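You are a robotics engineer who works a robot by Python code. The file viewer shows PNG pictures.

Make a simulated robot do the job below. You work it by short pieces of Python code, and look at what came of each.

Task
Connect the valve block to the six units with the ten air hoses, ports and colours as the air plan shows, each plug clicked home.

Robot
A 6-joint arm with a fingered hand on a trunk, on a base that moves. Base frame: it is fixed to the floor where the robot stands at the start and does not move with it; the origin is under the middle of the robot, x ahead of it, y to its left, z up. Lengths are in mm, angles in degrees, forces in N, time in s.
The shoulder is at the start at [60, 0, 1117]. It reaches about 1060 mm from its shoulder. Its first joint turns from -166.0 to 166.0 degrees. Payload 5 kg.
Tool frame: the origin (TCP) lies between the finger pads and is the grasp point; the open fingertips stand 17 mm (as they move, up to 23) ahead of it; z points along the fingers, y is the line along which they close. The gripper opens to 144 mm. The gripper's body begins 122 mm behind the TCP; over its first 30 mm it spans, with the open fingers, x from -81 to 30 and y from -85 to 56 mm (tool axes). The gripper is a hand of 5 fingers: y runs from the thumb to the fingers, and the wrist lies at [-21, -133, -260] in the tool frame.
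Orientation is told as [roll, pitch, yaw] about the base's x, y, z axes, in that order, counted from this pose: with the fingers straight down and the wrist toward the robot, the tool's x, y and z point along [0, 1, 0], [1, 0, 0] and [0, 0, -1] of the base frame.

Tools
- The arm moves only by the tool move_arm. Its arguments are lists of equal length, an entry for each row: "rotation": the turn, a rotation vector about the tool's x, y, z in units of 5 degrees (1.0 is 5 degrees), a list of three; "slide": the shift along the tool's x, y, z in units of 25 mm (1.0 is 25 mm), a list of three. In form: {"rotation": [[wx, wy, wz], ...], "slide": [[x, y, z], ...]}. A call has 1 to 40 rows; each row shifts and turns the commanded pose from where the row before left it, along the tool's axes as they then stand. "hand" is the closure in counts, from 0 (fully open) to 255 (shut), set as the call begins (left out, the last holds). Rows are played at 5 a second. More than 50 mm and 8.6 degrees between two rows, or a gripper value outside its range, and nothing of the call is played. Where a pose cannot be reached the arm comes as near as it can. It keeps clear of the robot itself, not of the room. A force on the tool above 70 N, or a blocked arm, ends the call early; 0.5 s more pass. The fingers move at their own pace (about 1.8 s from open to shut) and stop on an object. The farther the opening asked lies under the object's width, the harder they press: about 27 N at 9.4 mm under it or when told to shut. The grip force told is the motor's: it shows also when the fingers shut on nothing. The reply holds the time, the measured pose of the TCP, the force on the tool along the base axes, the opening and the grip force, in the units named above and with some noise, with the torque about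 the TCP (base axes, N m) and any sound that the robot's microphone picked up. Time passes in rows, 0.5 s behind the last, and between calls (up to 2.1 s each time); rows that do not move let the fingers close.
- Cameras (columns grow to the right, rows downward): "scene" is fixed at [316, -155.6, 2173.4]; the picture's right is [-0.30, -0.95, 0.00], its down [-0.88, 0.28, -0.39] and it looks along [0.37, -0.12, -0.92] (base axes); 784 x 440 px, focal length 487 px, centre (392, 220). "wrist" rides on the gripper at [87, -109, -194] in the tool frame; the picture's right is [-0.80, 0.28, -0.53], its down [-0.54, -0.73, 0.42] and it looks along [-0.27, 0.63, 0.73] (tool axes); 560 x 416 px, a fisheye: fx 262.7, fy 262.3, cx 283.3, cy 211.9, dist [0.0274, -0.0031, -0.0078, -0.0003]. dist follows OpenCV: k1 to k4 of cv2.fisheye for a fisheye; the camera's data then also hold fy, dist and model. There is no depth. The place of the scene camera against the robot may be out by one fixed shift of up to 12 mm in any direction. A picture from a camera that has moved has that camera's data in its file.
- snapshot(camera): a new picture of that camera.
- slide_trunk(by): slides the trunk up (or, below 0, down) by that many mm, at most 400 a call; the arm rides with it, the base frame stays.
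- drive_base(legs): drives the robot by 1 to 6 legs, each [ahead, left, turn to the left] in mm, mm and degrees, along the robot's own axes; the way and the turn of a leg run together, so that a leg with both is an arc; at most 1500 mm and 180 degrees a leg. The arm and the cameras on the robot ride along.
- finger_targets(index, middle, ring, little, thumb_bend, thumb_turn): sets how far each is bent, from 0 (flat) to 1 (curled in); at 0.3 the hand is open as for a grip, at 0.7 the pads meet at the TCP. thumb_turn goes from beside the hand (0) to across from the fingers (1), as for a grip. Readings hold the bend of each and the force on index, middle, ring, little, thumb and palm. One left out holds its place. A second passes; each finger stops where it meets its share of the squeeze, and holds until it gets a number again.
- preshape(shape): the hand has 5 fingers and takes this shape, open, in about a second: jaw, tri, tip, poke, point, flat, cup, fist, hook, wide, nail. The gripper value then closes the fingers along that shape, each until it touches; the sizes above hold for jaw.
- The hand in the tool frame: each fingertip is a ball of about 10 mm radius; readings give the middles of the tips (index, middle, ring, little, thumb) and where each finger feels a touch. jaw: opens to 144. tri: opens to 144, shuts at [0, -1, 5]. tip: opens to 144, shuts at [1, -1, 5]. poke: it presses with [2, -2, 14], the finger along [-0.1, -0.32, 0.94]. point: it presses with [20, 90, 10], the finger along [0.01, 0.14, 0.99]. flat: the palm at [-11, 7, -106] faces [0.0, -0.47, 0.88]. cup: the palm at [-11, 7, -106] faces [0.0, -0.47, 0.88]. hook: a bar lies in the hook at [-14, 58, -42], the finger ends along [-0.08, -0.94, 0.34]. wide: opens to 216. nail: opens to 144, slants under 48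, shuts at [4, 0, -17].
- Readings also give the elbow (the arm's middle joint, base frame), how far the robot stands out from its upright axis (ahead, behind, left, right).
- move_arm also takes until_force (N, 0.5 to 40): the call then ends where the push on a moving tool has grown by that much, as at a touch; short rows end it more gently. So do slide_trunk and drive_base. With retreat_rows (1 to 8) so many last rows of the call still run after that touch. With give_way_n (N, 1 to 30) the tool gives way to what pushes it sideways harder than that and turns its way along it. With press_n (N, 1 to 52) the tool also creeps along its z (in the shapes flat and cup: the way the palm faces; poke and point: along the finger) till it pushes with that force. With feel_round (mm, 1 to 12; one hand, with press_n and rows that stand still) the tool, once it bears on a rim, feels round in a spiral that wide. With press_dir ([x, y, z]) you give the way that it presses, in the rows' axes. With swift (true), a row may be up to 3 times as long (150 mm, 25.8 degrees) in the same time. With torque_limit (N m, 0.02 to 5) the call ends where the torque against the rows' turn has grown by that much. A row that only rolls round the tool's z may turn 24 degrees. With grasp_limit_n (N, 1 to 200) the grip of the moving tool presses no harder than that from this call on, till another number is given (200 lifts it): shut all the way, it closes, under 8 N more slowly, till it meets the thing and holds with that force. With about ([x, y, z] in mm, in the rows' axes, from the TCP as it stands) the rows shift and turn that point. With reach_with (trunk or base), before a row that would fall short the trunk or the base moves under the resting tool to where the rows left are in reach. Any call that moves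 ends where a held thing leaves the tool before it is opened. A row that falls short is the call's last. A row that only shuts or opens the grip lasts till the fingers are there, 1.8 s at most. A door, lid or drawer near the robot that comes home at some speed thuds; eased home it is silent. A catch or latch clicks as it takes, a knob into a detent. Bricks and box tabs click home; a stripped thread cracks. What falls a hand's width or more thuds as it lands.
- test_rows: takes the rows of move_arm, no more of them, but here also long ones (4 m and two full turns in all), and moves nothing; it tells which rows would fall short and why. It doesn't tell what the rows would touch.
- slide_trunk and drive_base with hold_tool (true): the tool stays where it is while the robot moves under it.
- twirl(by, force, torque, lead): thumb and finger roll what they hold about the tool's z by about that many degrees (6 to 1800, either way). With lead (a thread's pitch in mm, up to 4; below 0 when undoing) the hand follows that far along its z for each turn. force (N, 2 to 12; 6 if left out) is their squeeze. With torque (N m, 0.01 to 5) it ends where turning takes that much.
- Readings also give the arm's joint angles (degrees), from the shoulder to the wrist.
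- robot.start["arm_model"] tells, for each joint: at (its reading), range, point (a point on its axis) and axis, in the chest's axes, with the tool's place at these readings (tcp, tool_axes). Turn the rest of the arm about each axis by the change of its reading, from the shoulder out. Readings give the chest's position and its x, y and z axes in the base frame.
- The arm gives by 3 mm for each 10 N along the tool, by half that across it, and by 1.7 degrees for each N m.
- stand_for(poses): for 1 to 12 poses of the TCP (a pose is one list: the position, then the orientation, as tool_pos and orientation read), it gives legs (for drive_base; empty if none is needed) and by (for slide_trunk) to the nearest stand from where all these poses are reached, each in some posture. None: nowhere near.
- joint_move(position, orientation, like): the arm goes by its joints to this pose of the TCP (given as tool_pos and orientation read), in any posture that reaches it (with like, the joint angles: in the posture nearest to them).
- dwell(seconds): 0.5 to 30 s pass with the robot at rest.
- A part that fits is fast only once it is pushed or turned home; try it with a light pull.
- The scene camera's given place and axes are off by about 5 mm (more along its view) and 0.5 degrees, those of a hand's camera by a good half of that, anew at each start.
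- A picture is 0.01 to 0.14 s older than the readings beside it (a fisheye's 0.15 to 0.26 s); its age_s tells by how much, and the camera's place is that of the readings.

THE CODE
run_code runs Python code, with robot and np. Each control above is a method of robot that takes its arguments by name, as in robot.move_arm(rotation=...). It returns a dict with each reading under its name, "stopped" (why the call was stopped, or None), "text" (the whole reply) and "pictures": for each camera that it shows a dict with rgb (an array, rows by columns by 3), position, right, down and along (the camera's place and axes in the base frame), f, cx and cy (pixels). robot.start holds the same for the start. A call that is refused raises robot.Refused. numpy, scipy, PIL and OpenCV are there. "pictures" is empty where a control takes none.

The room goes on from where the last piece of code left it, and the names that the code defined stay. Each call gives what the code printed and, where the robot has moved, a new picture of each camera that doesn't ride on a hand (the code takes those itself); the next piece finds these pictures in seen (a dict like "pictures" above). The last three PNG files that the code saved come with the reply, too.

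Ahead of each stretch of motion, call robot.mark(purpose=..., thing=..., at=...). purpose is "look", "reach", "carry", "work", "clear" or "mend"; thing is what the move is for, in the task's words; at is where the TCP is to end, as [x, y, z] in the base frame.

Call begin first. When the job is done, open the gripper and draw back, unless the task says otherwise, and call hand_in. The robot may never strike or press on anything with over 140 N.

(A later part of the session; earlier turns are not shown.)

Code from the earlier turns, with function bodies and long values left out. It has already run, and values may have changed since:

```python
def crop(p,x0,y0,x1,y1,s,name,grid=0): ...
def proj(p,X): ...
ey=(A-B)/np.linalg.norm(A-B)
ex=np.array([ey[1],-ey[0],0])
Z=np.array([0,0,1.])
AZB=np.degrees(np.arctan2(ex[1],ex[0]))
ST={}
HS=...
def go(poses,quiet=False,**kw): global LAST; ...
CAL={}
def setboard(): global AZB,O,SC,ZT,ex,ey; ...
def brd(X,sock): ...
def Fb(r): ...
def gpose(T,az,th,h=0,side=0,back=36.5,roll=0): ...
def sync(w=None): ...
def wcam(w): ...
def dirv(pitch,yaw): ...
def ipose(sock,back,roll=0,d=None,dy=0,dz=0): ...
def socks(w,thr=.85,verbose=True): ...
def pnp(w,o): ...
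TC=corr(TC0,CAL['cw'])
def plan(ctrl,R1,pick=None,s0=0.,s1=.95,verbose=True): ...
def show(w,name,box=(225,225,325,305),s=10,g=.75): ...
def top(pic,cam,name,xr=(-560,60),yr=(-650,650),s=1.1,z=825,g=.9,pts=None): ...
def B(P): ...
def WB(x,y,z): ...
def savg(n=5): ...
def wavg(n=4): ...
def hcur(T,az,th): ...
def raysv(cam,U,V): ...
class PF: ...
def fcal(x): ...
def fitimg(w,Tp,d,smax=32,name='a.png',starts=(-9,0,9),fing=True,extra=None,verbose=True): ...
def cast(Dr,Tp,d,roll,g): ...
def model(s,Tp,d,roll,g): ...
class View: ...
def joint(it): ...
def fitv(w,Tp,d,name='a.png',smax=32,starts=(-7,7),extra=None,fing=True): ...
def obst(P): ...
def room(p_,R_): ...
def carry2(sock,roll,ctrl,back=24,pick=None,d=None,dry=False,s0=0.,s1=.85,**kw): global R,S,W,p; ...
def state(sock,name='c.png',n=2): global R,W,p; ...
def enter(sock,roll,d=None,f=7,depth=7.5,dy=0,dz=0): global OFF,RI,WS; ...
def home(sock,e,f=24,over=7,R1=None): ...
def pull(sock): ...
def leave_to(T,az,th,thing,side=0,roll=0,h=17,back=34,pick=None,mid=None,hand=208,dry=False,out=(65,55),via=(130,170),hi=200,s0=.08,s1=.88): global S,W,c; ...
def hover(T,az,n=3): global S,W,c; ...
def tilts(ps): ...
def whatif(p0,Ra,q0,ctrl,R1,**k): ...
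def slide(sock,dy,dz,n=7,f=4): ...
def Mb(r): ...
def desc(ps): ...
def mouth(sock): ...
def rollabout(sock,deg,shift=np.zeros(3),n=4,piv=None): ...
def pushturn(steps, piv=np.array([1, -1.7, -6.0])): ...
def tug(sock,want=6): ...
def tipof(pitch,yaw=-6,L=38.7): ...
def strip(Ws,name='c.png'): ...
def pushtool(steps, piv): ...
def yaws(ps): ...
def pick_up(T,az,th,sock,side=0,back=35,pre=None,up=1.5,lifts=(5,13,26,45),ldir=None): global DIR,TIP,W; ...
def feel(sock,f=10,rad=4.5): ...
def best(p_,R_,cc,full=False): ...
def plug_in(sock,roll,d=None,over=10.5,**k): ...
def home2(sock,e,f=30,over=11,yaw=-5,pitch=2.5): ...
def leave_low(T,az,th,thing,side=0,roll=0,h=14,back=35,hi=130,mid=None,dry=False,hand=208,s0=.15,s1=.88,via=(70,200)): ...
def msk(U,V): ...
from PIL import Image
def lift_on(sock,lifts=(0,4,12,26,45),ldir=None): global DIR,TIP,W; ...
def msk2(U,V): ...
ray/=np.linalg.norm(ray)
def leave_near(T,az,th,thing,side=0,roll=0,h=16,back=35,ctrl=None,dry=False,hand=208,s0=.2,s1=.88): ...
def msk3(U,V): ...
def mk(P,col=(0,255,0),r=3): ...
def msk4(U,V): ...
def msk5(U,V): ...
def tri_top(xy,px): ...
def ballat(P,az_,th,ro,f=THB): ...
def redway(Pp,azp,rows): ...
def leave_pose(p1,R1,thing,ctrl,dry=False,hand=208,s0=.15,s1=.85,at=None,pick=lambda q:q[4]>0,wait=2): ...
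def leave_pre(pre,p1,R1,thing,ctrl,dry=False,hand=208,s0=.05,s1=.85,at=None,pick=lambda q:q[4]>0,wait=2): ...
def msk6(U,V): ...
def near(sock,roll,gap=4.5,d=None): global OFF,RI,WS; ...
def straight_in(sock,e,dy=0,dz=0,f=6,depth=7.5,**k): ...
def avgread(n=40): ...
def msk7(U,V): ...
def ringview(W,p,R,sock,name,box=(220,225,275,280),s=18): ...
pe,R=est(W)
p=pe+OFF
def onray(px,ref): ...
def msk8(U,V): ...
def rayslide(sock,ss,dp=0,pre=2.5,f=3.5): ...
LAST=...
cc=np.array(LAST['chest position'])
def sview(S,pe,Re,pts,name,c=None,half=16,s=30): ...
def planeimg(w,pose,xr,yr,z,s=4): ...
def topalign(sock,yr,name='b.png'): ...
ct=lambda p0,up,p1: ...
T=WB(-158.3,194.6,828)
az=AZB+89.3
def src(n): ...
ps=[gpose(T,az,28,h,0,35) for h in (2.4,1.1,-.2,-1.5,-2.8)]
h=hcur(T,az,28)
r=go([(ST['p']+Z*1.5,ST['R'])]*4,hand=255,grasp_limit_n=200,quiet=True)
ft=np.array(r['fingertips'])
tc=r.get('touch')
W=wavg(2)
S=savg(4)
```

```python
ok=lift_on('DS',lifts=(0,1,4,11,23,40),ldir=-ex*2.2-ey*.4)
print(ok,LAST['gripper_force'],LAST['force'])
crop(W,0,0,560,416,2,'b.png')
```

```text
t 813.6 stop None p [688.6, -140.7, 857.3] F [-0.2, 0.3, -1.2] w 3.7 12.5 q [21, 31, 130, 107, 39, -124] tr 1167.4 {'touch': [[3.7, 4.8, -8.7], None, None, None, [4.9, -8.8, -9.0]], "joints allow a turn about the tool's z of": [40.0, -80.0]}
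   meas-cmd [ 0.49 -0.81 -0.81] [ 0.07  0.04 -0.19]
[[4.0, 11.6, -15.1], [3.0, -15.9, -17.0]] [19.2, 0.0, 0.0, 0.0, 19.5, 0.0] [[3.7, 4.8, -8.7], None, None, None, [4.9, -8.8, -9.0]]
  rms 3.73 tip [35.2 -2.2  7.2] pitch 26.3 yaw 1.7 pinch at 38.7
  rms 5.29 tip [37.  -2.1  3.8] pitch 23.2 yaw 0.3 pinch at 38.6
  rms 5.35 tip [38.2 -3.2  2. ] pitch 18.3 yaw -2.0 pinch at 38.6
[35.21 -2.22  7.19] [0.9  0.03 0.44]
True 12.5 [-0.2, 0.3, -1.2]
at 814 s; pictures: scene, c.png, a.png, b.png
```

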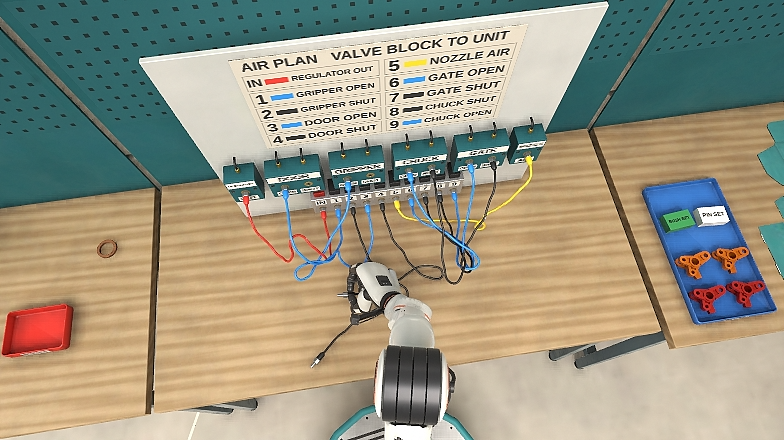

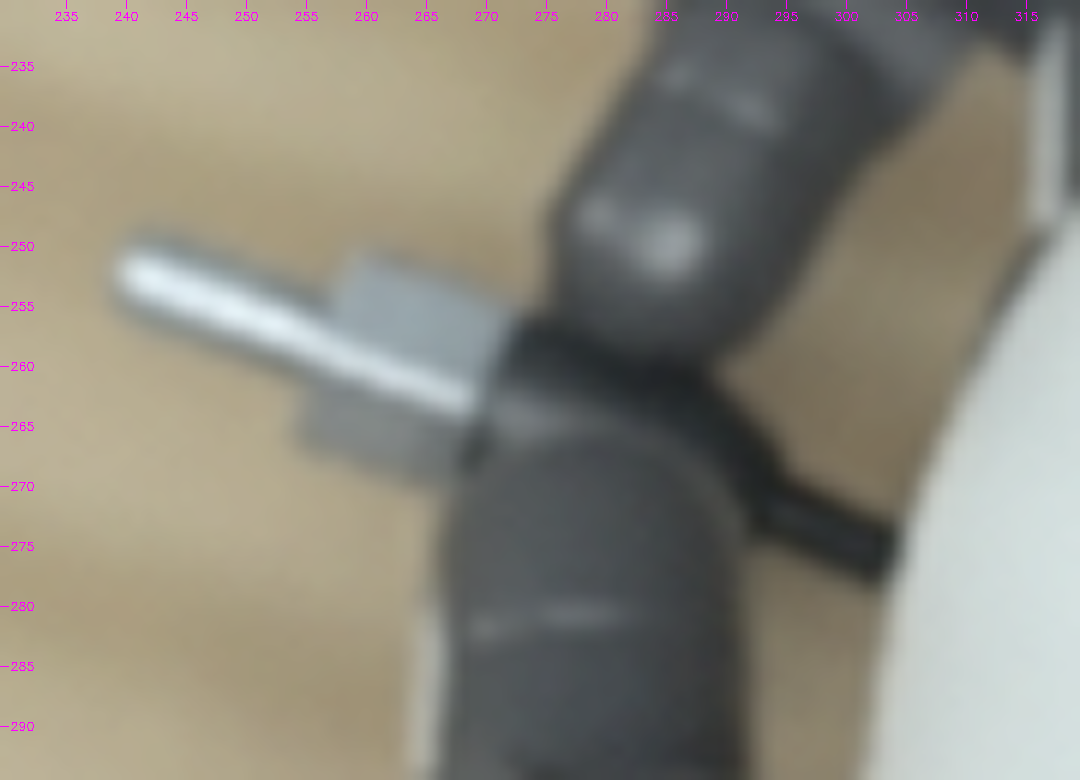

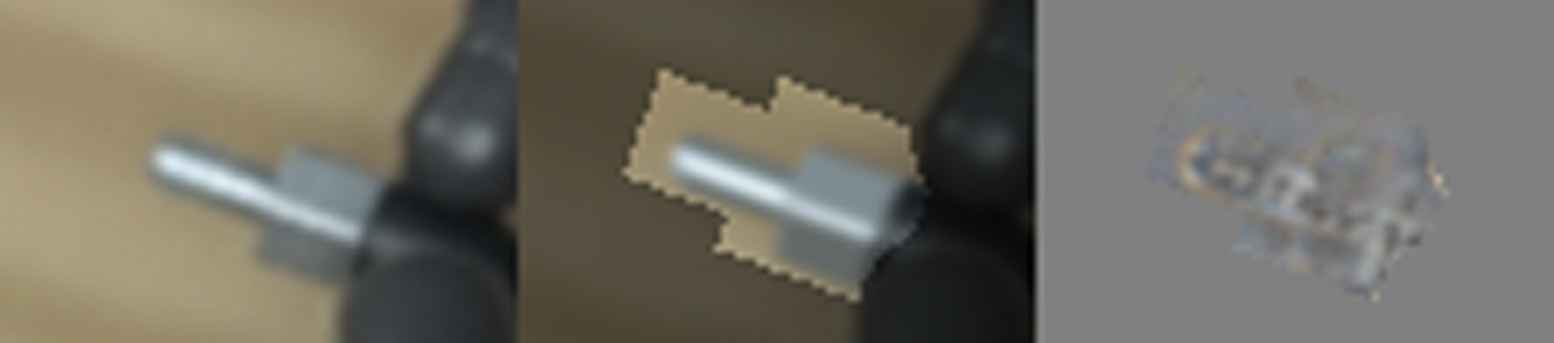

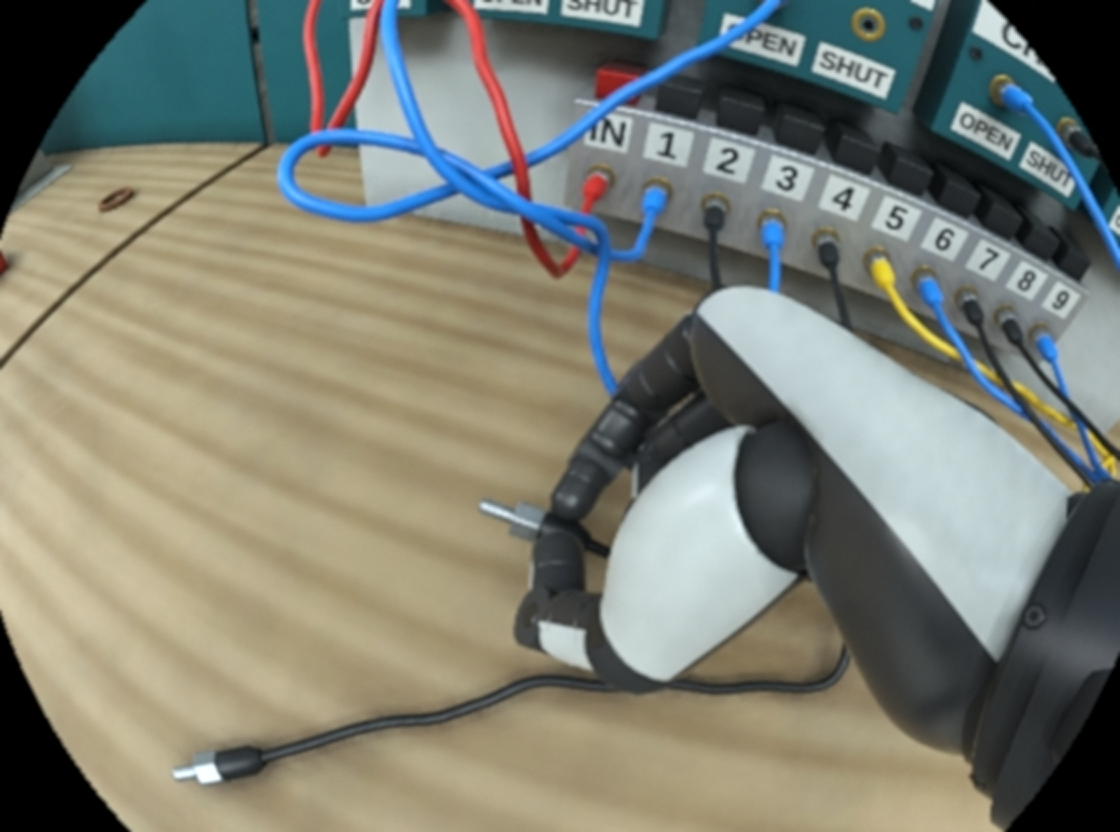

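```python
S=savg(4); W=wavg(3); c=wcam(W)
Image.fromarray(S['rgb'][150:380,230:480]).resize((1250,1150),Image.LANCZOS).save('a.png')
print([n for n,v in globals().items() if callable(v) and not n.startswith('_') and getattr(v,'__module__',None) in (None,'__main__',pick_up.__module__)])
print(B(ST['p']), B(CAL['P']['DS']), B(CAL['P']['GrS']), B(CAL['P']['GrO']), B(CAL['P']['DO']))
print(HS.round())
```

```text
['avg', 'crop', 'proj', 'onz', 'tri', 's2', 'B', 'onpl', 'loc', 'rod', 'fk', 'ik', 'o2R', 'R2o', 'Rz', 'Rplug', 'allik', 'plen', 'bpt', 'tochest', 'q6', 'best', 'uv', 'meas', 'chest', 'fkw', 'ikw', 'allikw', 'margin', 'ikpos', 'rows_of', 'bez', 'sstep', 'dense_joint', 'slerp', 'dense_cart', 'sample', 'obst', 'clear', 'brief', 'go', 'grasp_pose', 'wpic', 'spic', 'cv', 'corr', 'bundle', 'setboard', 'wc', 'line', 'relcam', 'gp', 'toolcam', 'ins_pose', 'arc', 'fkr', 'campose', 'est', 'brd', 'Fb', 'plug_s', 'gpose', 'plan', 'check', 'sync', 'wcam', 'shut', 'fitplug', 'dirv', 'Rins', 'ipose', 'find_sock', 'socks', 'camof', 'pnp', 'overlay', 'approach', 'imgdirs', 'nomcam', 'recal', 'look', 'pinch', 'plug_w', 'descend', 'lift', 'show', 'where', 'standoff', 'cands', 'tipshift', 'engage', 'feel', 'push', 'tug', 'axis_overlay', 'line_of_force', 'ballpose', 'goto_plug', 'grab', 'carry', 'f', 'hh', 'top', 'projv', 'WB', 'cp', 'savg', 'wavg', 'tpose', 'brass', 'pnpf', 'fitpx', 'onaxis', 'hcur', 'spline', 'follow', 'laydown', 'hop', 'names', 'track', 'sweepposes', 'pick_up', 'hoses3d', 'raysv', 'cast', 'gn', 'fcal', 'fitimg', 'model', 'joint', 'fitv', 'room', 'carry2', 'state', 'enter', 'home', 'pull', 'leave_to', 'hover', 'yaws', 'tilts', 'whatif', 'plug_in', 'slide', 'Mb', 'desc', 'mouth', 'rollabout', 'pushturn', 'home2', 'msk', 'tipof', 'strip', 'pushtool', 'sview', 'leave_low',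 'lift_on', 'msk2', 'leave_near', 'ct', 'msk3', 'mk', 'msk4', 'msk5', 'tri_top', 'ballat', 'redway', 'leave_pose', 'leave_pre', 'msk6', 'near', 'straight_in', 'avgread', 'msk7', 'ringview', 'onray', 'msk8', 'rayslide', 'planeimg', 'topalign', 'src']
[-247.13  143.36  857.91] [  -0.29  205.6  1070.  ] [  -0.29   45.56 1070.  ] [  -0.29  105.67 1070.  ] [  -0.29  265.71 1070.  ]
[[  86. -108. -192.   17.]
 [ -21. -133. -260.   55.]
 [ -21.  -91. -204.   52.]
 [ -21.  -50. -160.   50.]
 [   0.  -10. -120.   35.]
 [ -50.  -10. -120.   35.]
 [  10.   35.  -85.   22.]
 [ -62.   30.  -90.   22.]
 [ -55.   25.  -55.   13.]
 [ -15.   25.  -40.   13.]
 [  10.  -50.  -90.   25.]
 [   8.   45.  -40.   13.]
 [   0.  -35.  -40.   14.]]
at 814 s; pictures: a.png
```

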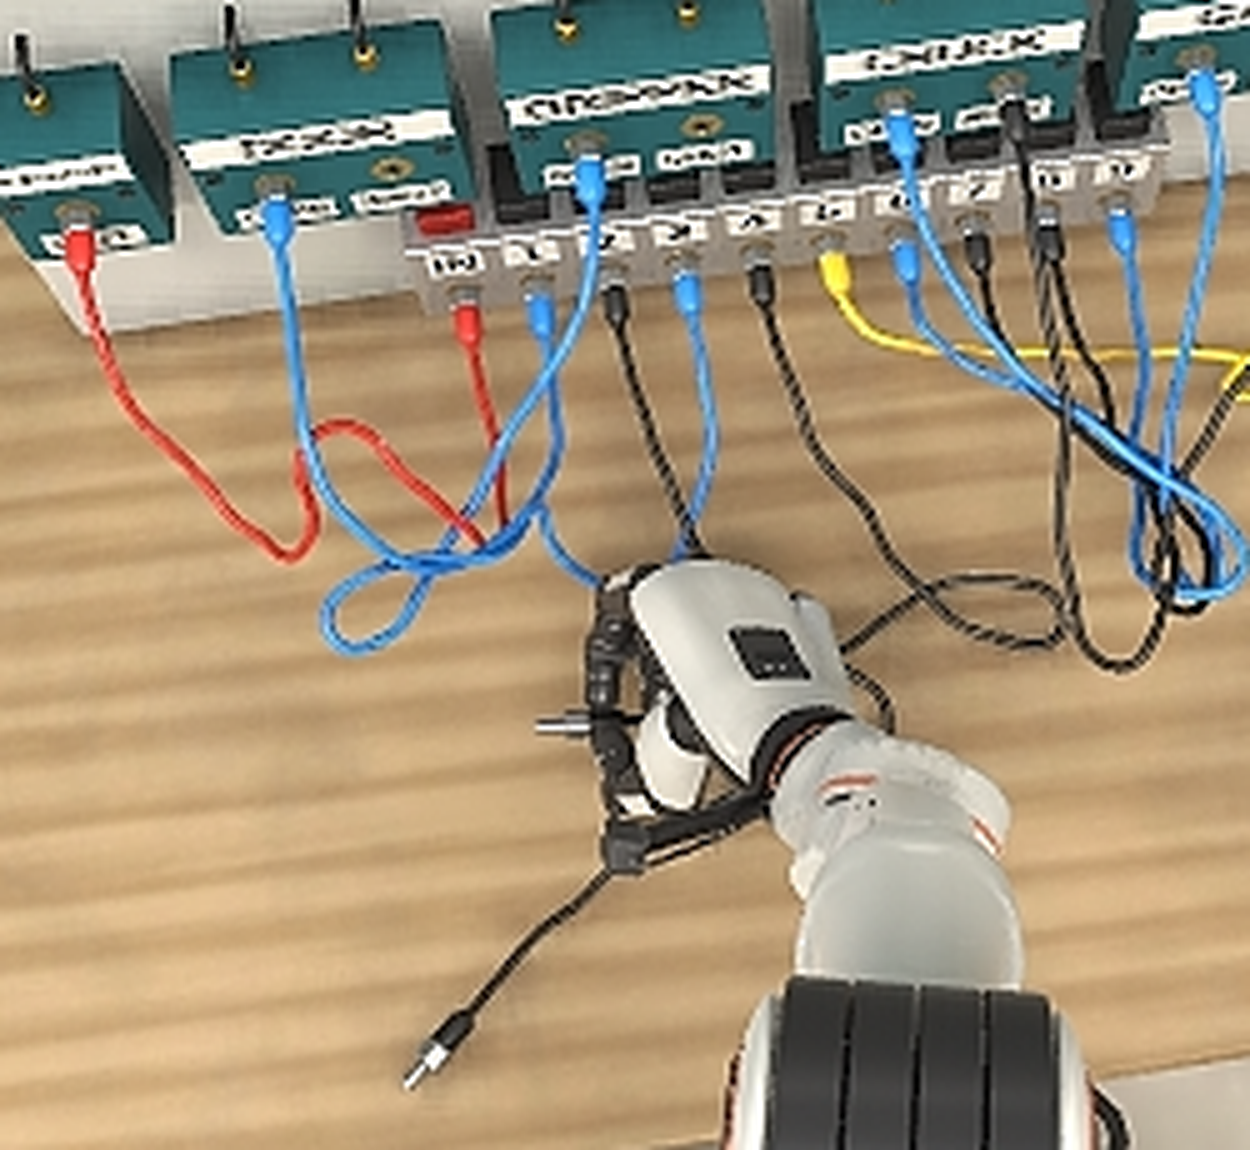

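```python
def dens(P,n=120):
    P=np.array(P,float); s=np.r_[0,np.cumsum(np.linalg.norm(np.diff(P,axis=0),axis=1))]; t=np.linspace(0,s[-1],n)
    return np.stack([np.interp(t,s,P[:,k]) for k in range(P.shape[1])],1)
def curve3(sp,wp,cw,n=40):
    a=dens(sp,n); b=dens(wp,300)
    da=(a[:,0:1]-SC['cx'])/SC['f']*np.array(SC['right'])+(a[:,1:2]-SC['cy'])/SC['f']*np.array(SC['down'])+np.array(SC['along']); da/=np.linalg.norm(da,axis=1)[:,None]
    db=raysv(cw,b[:,0],b[:,1]); o1=np.array(SC['position']); o2=cw['position']; w0=o1-o2
    bb=da@db.T; d_=(da@w0)[:,None]; e_=(db@w0)[None]; s=(bb*e_-d_)/(1-bb**2); t=(e_-bb*d_)/(1-bb**2)
    X1=o1+s[...,None]*da[:,None]; X2=o2+t[...,None]*db[None]; D=np.linalg.norm(X1-X2,axis=2); X=(X1+X2)/2
    cost=D[0]**2+(np.arange(300)*.3)**2; bk=[]
    for i in range(1,n):
        st=np.linalg.norm(X[i][:,None]-X[i-1][None],axis=2)**2*.05+cost[None]; st[np.triu_indices(300,1)]=1e12
        k=st.argmin(1); bk.append(k); cost=st[np.arange(300),k]+D[i]**2
    j=(cost+((299-np.arange(300))*.3)**2).argmin(); js=[j]
    for k in bk[::-1]: j=k[j]; js.append(j)
    js=js[::-1]; return X[np.arange(n),js],D[np.arange(n),js]
s5=lambda P:[(230+x/5-.4,150+y/5-.4) for x,y in P]; w2=lambda P:[(x/2-.25,y/2-.25) for x,y in P]
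A2c,D2=curve3(s5([(590,190),(590,290),(555,360),(500,450),(450,550),(420,595),(385,640),(350,650),(327,615),(350,580),(400,562),(460,562),(510,540),(550,480),(555,420),(541,320)]),w2([(790,-5),(780,5),(700,55),(620,100),(560,140),(500,165),(440,192),(370,213),(310,205),(288,175),(305,143),(345,137),(410,145),(470,175),(540,210),(600,240),(635,252),(652,215)]),c)
A1c,D1=curve3(s5([(277,225),(290,330),(303,440),(335,510),(400,560),(460,562),(510,540),(540,510),(560,550),(600,585)]),w2([(395,-60),(390,0),(398,70),(420,135),(460,180),(530,207),(590,222),(603,260),(595,330),(615,390)]),c,28)
print(np.c_[[B(x) for x in A2c],D2].round().astype(int).tolist()); print(np.c_[[B(x) for x in A1c],D1].round().astype(int).tolist())
```

```text
[[-21, 106, 1055, 1], [-35, 109, 1053, 0], [-51, 110, 1054, 0], [-65, 112, 1053, 0], [-78, 115, 1050, 1], [-87, 123, 1043, 0], [-96, 130, 1036, 0], [-104, 139, 1028, 0], [-112, 147, 1021, 0], [-121, 156, 1014, 0], [-129, 165, 1007, 0], [-137, 174, 998, 0], [-147, 182, 992, 0], [-158, 189, 989, 0], [-169, 196, 987, 1], [-180, 204, 984, 0], [-189, 213, 981, 0], [-199, 222, 979, 0], [-209, 231, 978, 0], [-220, 240, 983, 1], [-225, 251, 986, 0], [-222, 260, 993, 2], [-211, 267, 996, 0], [-202, 260, 1001, 0], [-193, 252, 999, 0], [-189, 239, 997, 0], [-186, 226, 994, 0], [-187, 214, 989, 0], [-187, 200, 985, 1], [-181, 189, 977, 0], [-174, 176, 969, 1], [-161, 168, 958, 1], [-145, 159, 946, 0], [-129, 152, 936, 0], [-110, 150, 924, 1], [-91, 146, 915, 1], [-72, 146, 909, 1], [-54, 147, 903, 1], [-37, 147, 902, 2], [-20, 147, 901, 3]]
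[[72, 316, 868, 39], [54, 312, 875, 33], [37, 307, 882, 26], [20, 302, 889, 19], [3, 298, 896, 13], [-13, 293, 903, 6], [-30, 289, 910, 0], [-46, 284, 917, 6], [-61, 280, 924, 12], [-77, 276, 931, 18], [-92, 270, 938, 21], [-108, 263, 945, 23], [-123, 257, 952, 26], [-137, 250, 959, 25], [-150, 242, 966, 21], [-163, 234, 972, 18], [-175, 225, 979, 14], [-182, 217, 983, 5], [-185, 208, 982, 0], [-184, 196, 979, 0], [-179, 185, 974, 0], [-174, 174, 970, 0], [-164, 165, 965, 0], [-154, 158, 947, 1], [-160, 154, 928, 1], [-165, 151, 908, 1], [-171, 143, 896, 1], [-178, 135, 886, 1]]
at 814 s; pictures: none, as the robot has not moved
```

```python
A1c=np.vstack([dens([WB(-20,266,1070),WB(-55,266,1064),WB(-100,262,1046),WB(-150,245,1010),WB(-182,217,983)],20),A1c[18:]])
A2c[:4]=dens([WB(-10,106,1070),WB(-65,112,1058)],4)
HO=np.vstack([dens(A1c,150),dens(A2c,200)])
TIP=np.array([38,-2.7,1.]); DIR=dirv(16,0)
def hoseclr(p_,R_,H=None):
    H=HO if H is None else H
    sp=np.vstack([HS,[[4,12,-15,10],[3,-16,-17,10],list(TIP)+[3],list(TIP-DIR*20)+[8],list(TIP-DIR*60)+[4]]])
    C=sp[:,:3]@R_.T+p_; d=np.linalg.norm(C[:,None]-H[None],axis=2).min(1)-sp[:,3]-2.5; return int(d.min()),int(d.argmin())
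d=dirv(16,0)
for roll in (14,20,26):
    print(roll,[hoseclr(*ipose('DS',b,roll,d)) for b in (100,60,24,0,-16)],room(*ipose('DS',-16,roll,d)).min(),best(*ipose('DS',-16,roll,d),cc))
p1,R1=ipose('DS',24,20,d); print(B(p1))
for nm,ct in dict(a=lambda p0,p1:[WB(-285,130,930),WB(-290,160,1090),p1-ex*130+Z*30,p1-ex*45+Z*5],
                  b=lambda p0,p1:[WB(-275,120,930),WB(-285,120,1110),p1-ex*130+Z*30,p1-ex*45+Z*5]).items():
    for s0,s1 in ((0,.8),(0,.65),(.1,.8)):
        pl=plan(ct(ST['p'],p1)+[p1],R1,s0=s0,s1=s1,pick=lambda q:q[4]>0)
        for o_ in pl: print(nm,s0,s1,[hoseclr(*x) for x in o_[1]])
```

```text
14 [(51, 16), (40, 11), (34, 11), (33, 11), (33, 11)] 11.0 62(j3)/82
20 [(51, 11), (34, 11), (30, 11), (29, 11), (29, 11)] 11.0 64(j3)/78
26 [(46, 11), (29, 11), (26, 11), (26, 11), (27, 11)] 11.0 66(j3)/74
[ -61.1   206.32 1060.14]
  end [ -7.  33.  77. -44.  74. 101.] rows 25 clear (36, 198, 11) margin 14 turn 120 of 89 max tilt 57
a 0 0.8 [(19, 11), (33, 11), (51, 11), (60, 11), (60, 11), (60, 11), (60, 11), (60, 11), (61, 11), (61, 11), (62, 11), (64, 11), (67, 11), (65, 11), (63, 11), (62, 11), (61, 11), (60, 11), (59, 11), (58, 11), (55, 11), (52, 11), (41, 11), (32, 11), (30, 11)]
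  end [ -7.  33.  77. -44.  74. 101.] rows 26 clear (36, 198, 11) margin 15 turn 121 of 89 max tilt 58
a 0 0.65 [(17, 11), (28, 11), (42, 11), (52, 11), (60, 11), (63, 11), (63, 11), (63, 11), (62, 15), (60, 15), (58, 15), (57, 15), (57, 15), (57, 15), (58, 15), (60, 15), (62, 15), (66, 15), (70, 15), (70, 15), (70, 15), (70, 15), (63, 11), (41, 11), (32, 11), (30, 11)]
  end [ -7.  33.  77. -44.  74. 101.] rows 25 clear (36, 198, 11) margin 12 turn 119 of 89 max tilt 54
a 0.1 0.8 [(23, 11), (47, 11), (53, 11), (55, 11), (58, 11), (60, 11), (62, 11), (63, 11), (64, 11), (65, 11), (66, 11), (63, 11), (61, 11), (59, 11), (58, 11), (57, 11), (56, 11), (56, 11), (56, 11), (55, 11), (54, 11), (51, 11), (41, 11), (32, 11), (30, 11)]
  end [ -7.  33.  77. -44.  74. 101.] rows 25 clear (36, 198, 11) margin 15 turn 119 of 89 max tilt 57
b 0 0.8 [(18, 11), (33, 11), (53, 11), (64, 11), (67, 11), (70, 11), (71, 15), (72, 15), (73, 15), (75, 15), (77, 15), (78, 11), (75, 11), (73, 11), (71, 11), (69, 11), (67, 11), (65, 11), (63, 11), (60, 11), (57, 11), (52, 11), (41, 11), (32, 11), (30, 11)]
  end [ -7.  33.  77. -44.  74. 101.] rows 26 clear (36, 198, 11) margin 16 turn 119 of 89 max tilt 57
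b 0 0.65 [(17, 11), (28, 11), (43, 11), (56, 11), (64, 11), (69, 11), (68, 15), (67, 15), (67, 15), (67, 15), (67, 15), (67, 15), (68, 15), (68, 15), (70, 15), (72, 15), (74, 15), (73, 15), (72, 15), (70, 15), (70, 15), (70, 15), (64, 13), (41, 11), (32, 11), (30, 11)]
  end [ -7.  33.  77. -44.  74. 101.] rows 25 clear (36, 198, 11) margin 13 turn 117 of 89 max tilt 53
b 0.1 0.8 [(22, 11), (46, 11), (56, 11), (62, 11), (67, 11), (72, 11), (75, 15), (76, 15), (78, 15), (77, 11), (74, 11), (71, 11), (69, 11), (67, 11), (65, 11), (63, 11), (61, 11), (60, 11), (59, 11), (57, 11), (55, 11), (52, 11), (41, 11), (32, 11), (30, 11)]
at 814 s; pictures: none, as the robot has not moved
```

```python
ct=lambda p0,p1:[WB(-280,130,930),WB(-285,155,1090),p1-ex*130+Z*30,p1-ex*45+Z*5]
d=dirv(16,0)
carry2('DS',20,ct,pick=lambda q:q[4]>0,d=d,hand=255,s0=.08,s1=.8)
TIP,DIR=fitv(W,np.array([38,-2.7,1.]),dirv(16,0),starts=(-6,6)); print(TIP,DIR, brd(p+R@TIP,'DS'), Fb(LAST))
```

```text
end [ -7.  33.  77. -44.  74. 101.] rows 25 clear (36, 198, 11) margin 13 turn 119 of 89 max tilt 55
  home [ -6.  41.  64. -45.  80.  96.] True [[-252, 142, 871], [-263, 141, 921], [-264, 145, 959], [-260, 151, 988], [-252, 158, 1011], [-242, 164, 1030], [-229, 171, 1045], [-214, 178, 1056], [-196, 185, 1064], [-175, 192, 1069], [-148, 198, 1071], [-104, 205, 1067], [-61, 206, 1060]]
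  test: every row is in reach
t 819.5 stop None p [881.0, -103.3, 1056.5] F [0.0, 0.0, -1.2] w 3.2 26.7 q [-7, 34, 77, -44, 75, 101] tr 1168.7 {'touch': [[4.9, 4.5, -8.8], None, None, None, [6.0, -8.8, -8.9]], "joints allow a turn about the tool's z of": [70.0, -250.0]}
   meas-cmd [-1.16  3.62 -3.64] [-0.06  0.29  0.2 ]
[[6.2, 12.7, -15.1], [3.0, -15.9, -17.0]] [26.9, 0.0, 0.1, 0.0, 24.9, 0.0]
pnp 1 [ 1.01 -0.46  0.17  0.   -0.   -0.01] rms 0.02
  rms 8.50 tip [40.5 -4.3 -2.1] pitch 14.6 yaw -1.5 pinch at 38.4
  rms 8.50 tip [40.7 -4.5 -2.6] pitch 9.9 yaw -3.7 pinch at 38.0
  rms 8.50 tip [40.5 -4.2 -2. ] pitch 10.3 yaw -3.4 pinch at 38.0
[40.61 -4.35 -2.2 ] [ 0.98 -0.05  0.2 ] [-21.81   3.21   2.09] [ 0.   0.  -1.2]
at 820 s; pictures: scene, b.png, c.png, a.png
```

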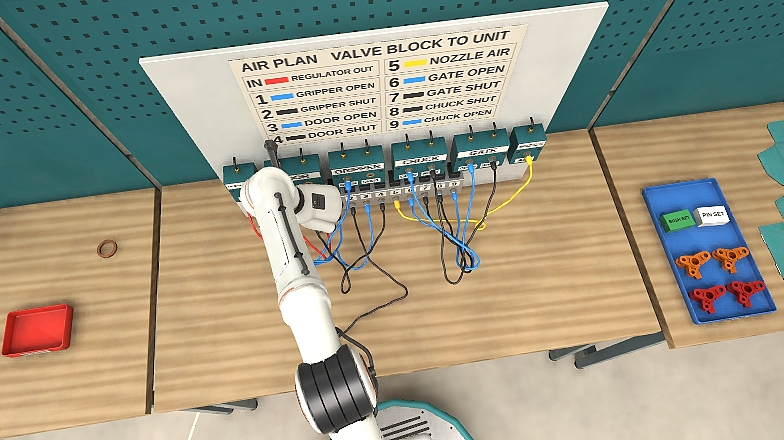

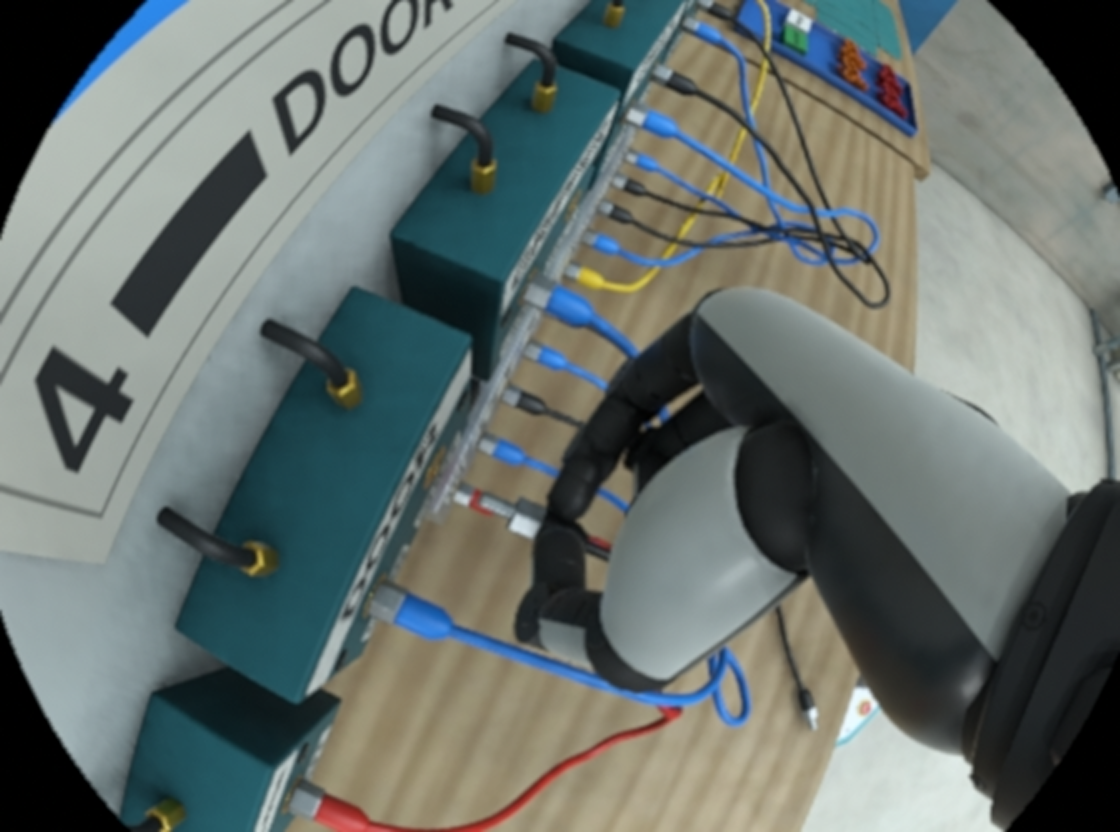

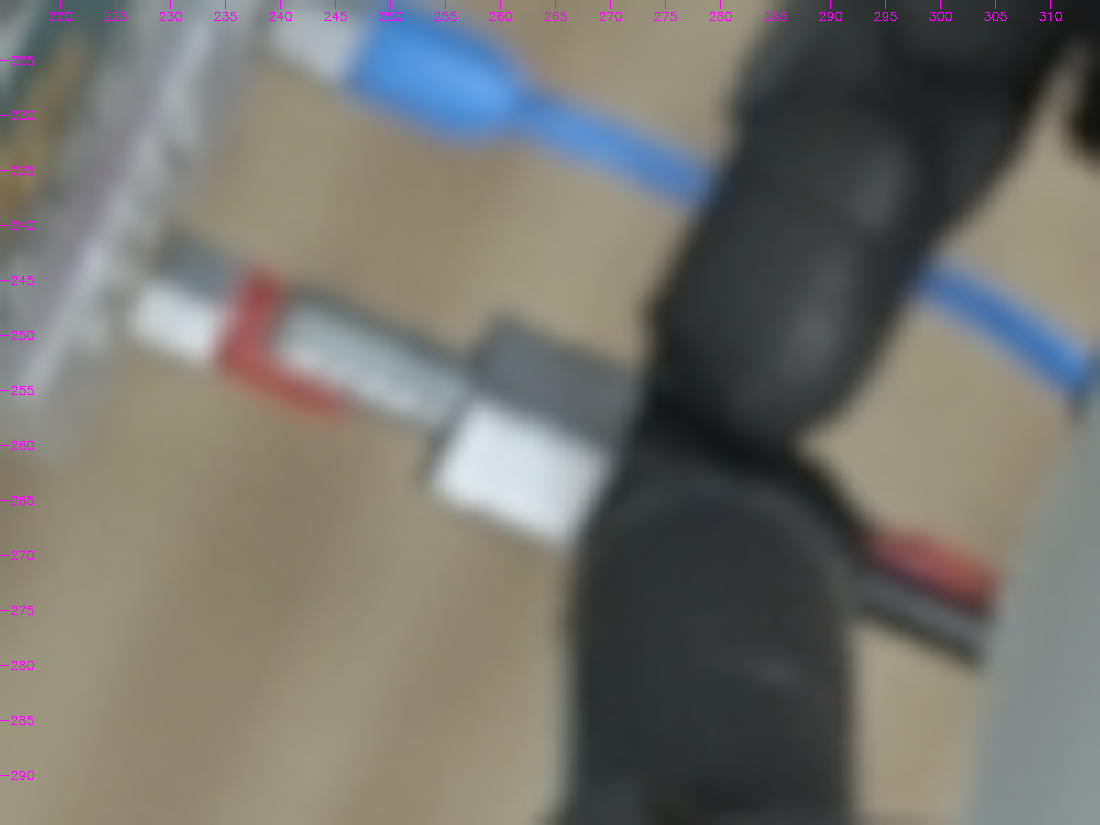

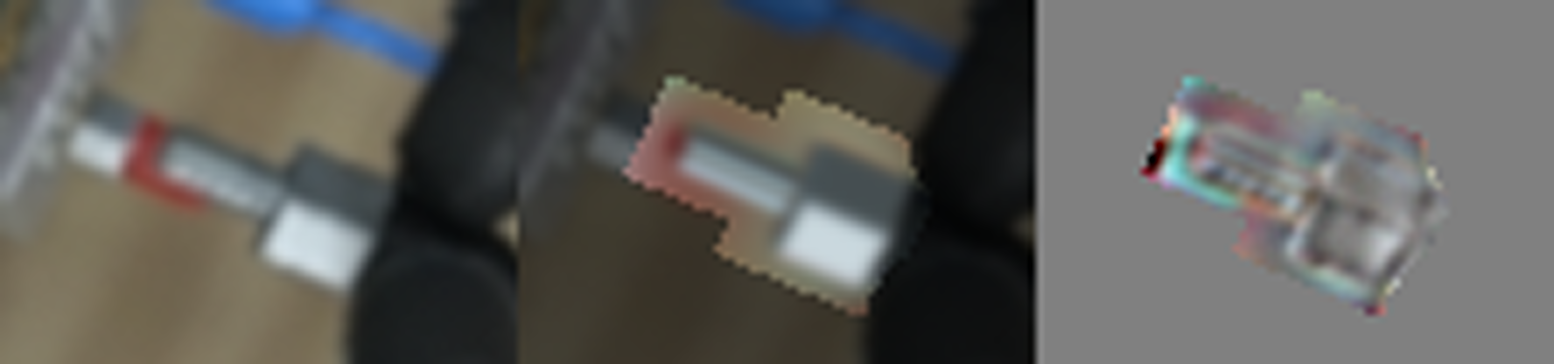

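```python
W=wavg(6); o=socks(W); p,R=pnp(W,o); ST['p'],ST['R']=p,R
def msk9(U,V): return U>249.5-(V-252)*.38
for st in (np.array([38,-2.7,1.]),):
    t_,d_=fitv(W,onray((239.8,249.4),st),dirv(16,0),starts=(-8,-4,4,8),extra=msk9); print(t_,d_,proj(TC,t_))
tc=LAST['touch']; pin=(np.array(tc[0])+np.array(tc[4]))/2
for s in (-6,-3,0,3,6):
    t=onray((239.8,249.4),np.array([38,-2.7,1.])+ray*s); v=t-pin; print(s,t.round(1),np.linalg.norm(v).round(1),np.degrees(np.arctan2(v[2],v[0])).round(1),np.degrees(np.arcsin(v[1]/np.linalg.norm(v))).round(1))
ringview(W,p,R,'DS','b.png',box=(200,215,275,280),s=14)
```

```text
DS [1.  0.9] 0.76;  GrS [1.  1.3] 0.72;
pnp 1 [ 1.01 -0.46  0.17  0.   -0.   -0.01] rms 0.02
  rms 5.73 tip [39.1 -2.2  0.7] pitch 17.6 yaw 1.6 pinch at 37.9
  rms 5.74 tip [39.5 -2.6  0. ] pitch 15.6 yaw 0.7 pinch at 37.9
  rms 5.75 tip [38.4 -1.4  2.2] pitch 19.2 yaw 2.2 pinch at 37.9
  rms 5.75 tip [39.4 -2.6  0.1] pitch 16.9 yaw 1.1 pinch at 38.0
  rms 5.96 tip [38.9 -1.9  1.2] pitch 14.8 yaw 0.1 pinch at 37.6
[39.12 -2.22  0.75] [0.95 0.02 0.3 ] [239.54 246.96]
-6 [39.1 -6.5 -3.6] 34.3 8.8 -7.3
-3 [38.4 -5.1 -1.1] 34.0 13.3 -5.0
0 [37.8 -3.7  1.5] 34.0 17.8 -2.6
3 [37.2 -2.3  4.1] 34.3 22.2 -0.3
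6 [36.6 -0.9  6.7] 34.8 26.5 2.0
at 820 s; pictures: a.png, b.png
```

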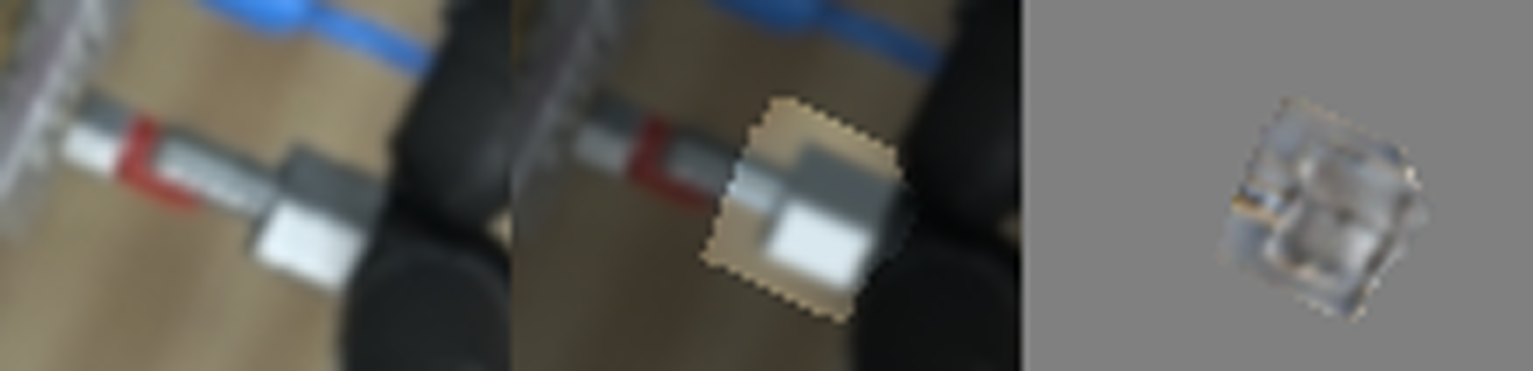

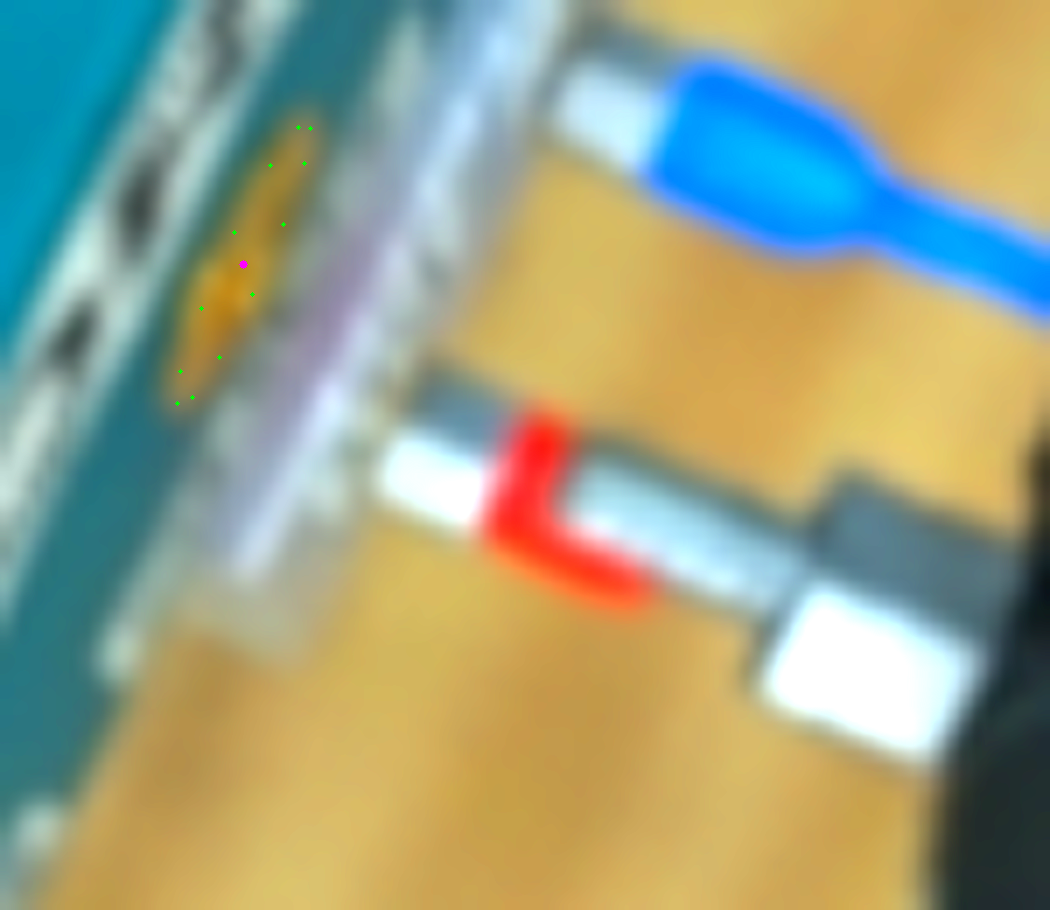

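```python
TIP=onray((239.7,247.9),np.array([38.9,-2.7,.4])); DIR=dirv(15.5,0); print(TIP,brd(p+R@TIP,'DS'))
e=near('DS',20)
ringview(W,p,R,'DS','a.png'); topalign('DS',(160,320))
```

```text
[38.7  -3.04  0.54] [-22.91   3.04  -1.32]
tip [-3.09 -0.57  0.91] F [-0.2 -0.3 -1. ] grip 3.4 12.5 [[5.2, 12.0, -15.5], [3.0, -17.2, -16.7]] heard None shift [ 1.  -0.6]
socket px [236.13 247.15] axis at tip [239.4  248.64] tip px [239.7 247.9]
  DS [ 0.  -1.9] 0.74;  GrS [ 0.  -1.1] 0.51;
3 [303.32 167.57] [303.32 166.49]
15 [303.23 167.55] [303.33 166.55]
30 [302.84 167.93] [303.06 166.75]
at 821 s; pictures: scene, c.png, a.png, b.png
```

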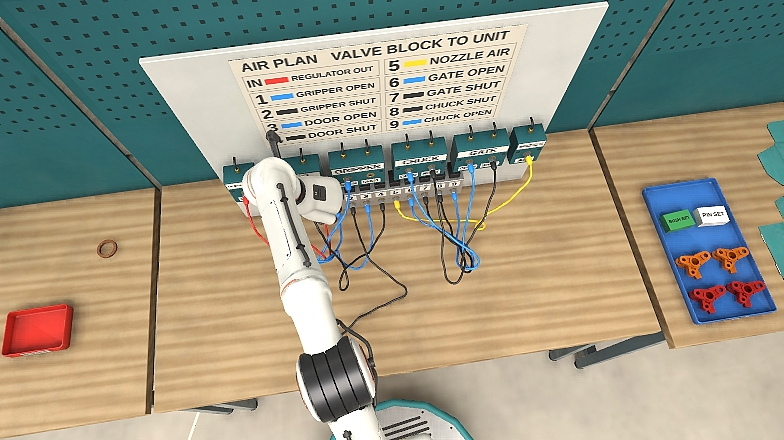

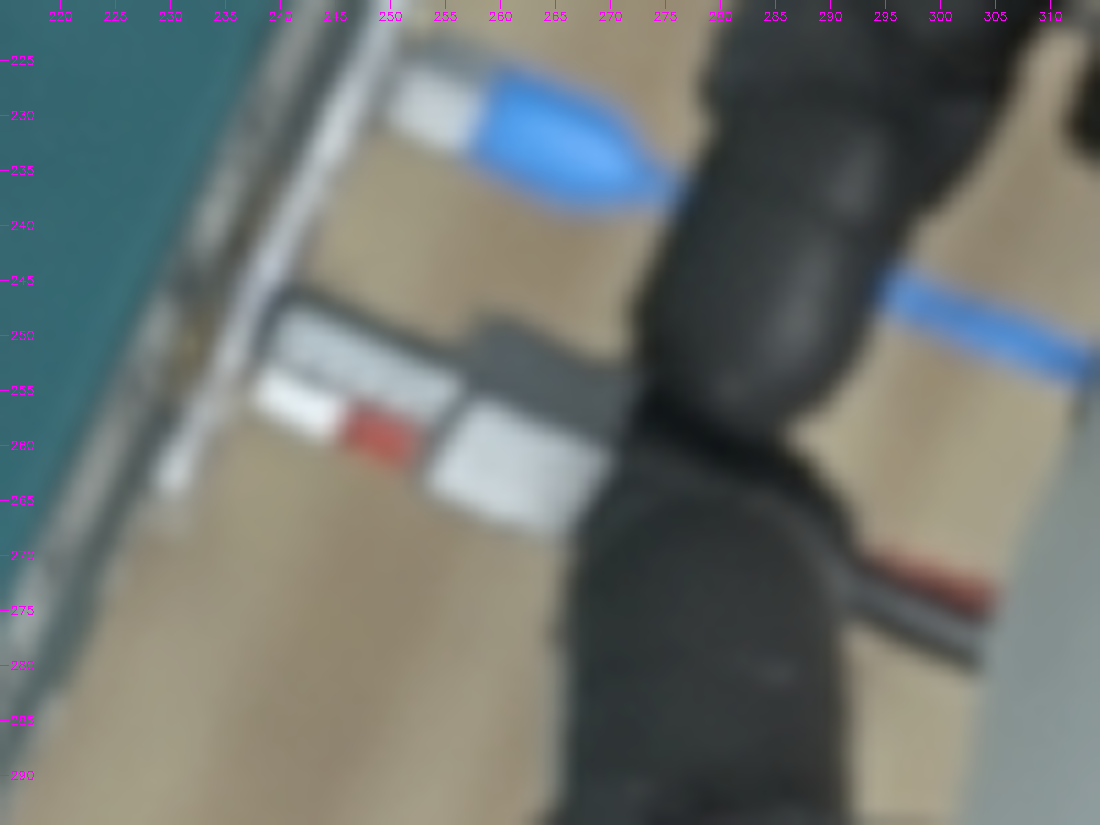

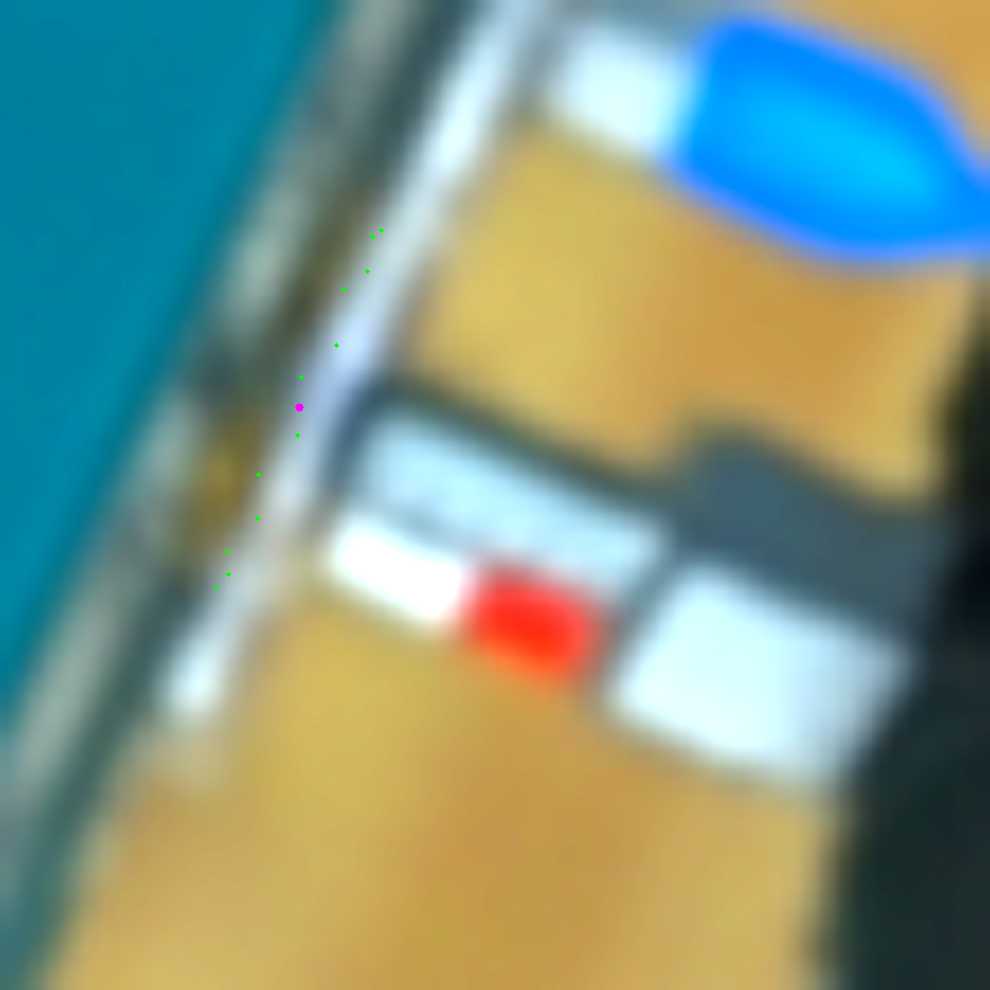

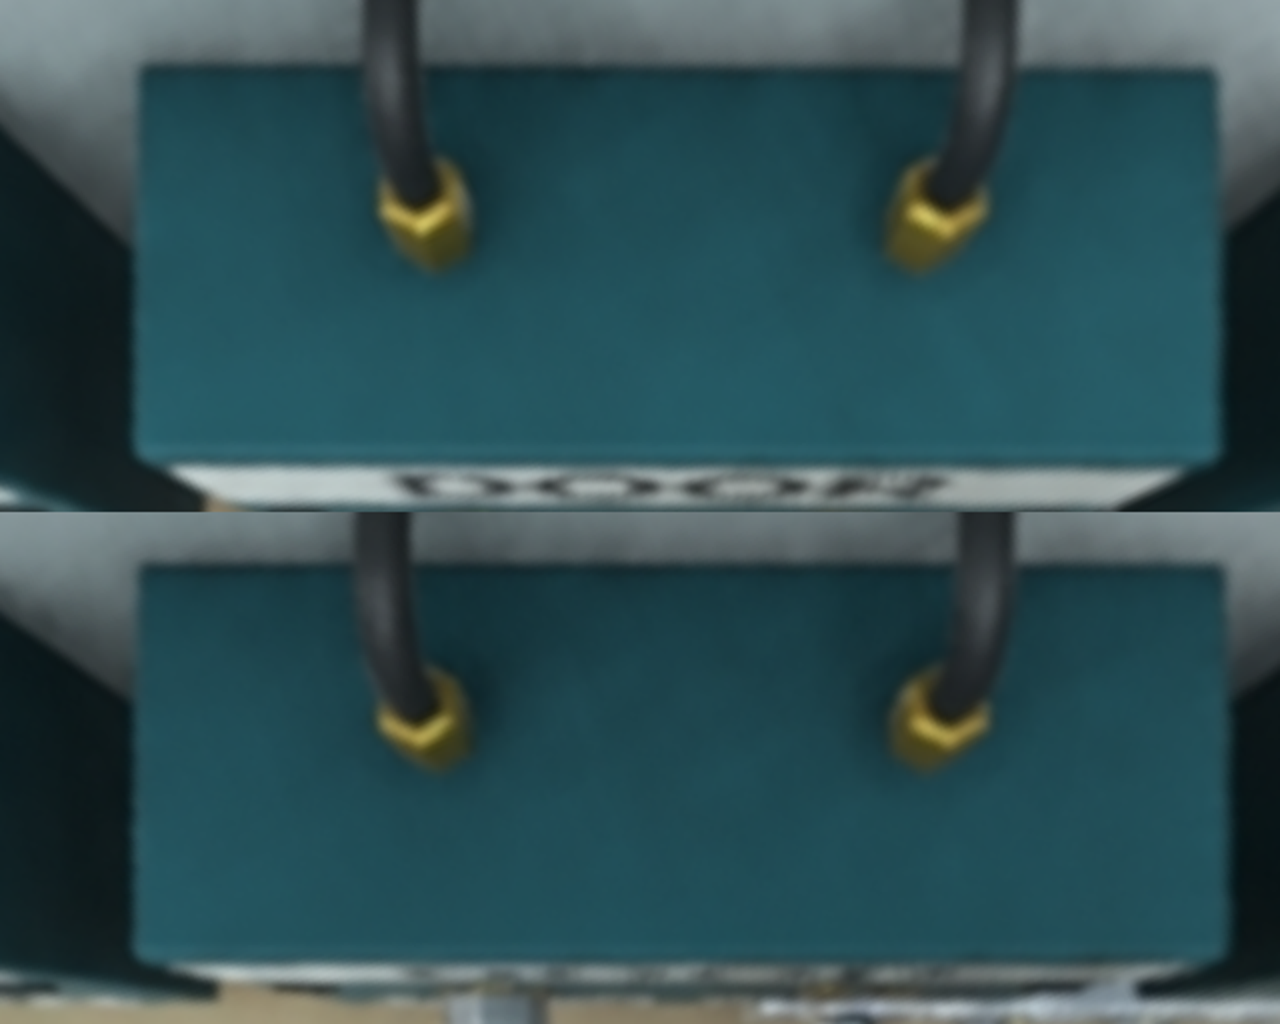

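```python
ok,e=straight_in('DS',e-np.array([.8,0,0]),dy=-.3,dz=0,f=7,over=11.5); print(ok,e)
```

```text
None
tip [ 6.29 -0.89  1.17] F [-2.8 -1.6 -1.5] grip 4.0 22.8 [[5.2, 12.0, -15.5], [3.0, -17.2, -16.7]] heard None shift [1.  0.6]
[-14. -21.  49.]
None
tip [22.3  -4.88  0.29] F [-19.3   0.4   2. ] grip 4.0 27.2 [[5.9, 12.2, -15.5], [-1.7, -14.1, -17.8]] heard snap shift [ 0.6 -5. ]
[19. 55.  0.] [30.1, 0.1, 0.0, 0.0, 30.2, 0.0] [[2.0, 6.1, -8.1], None, None, None, [1.9, -8.7, -9.7]]
pull 8.7
True [22.3  -4.88  0.29]
at 825 s; pictures: scene, c.png
```

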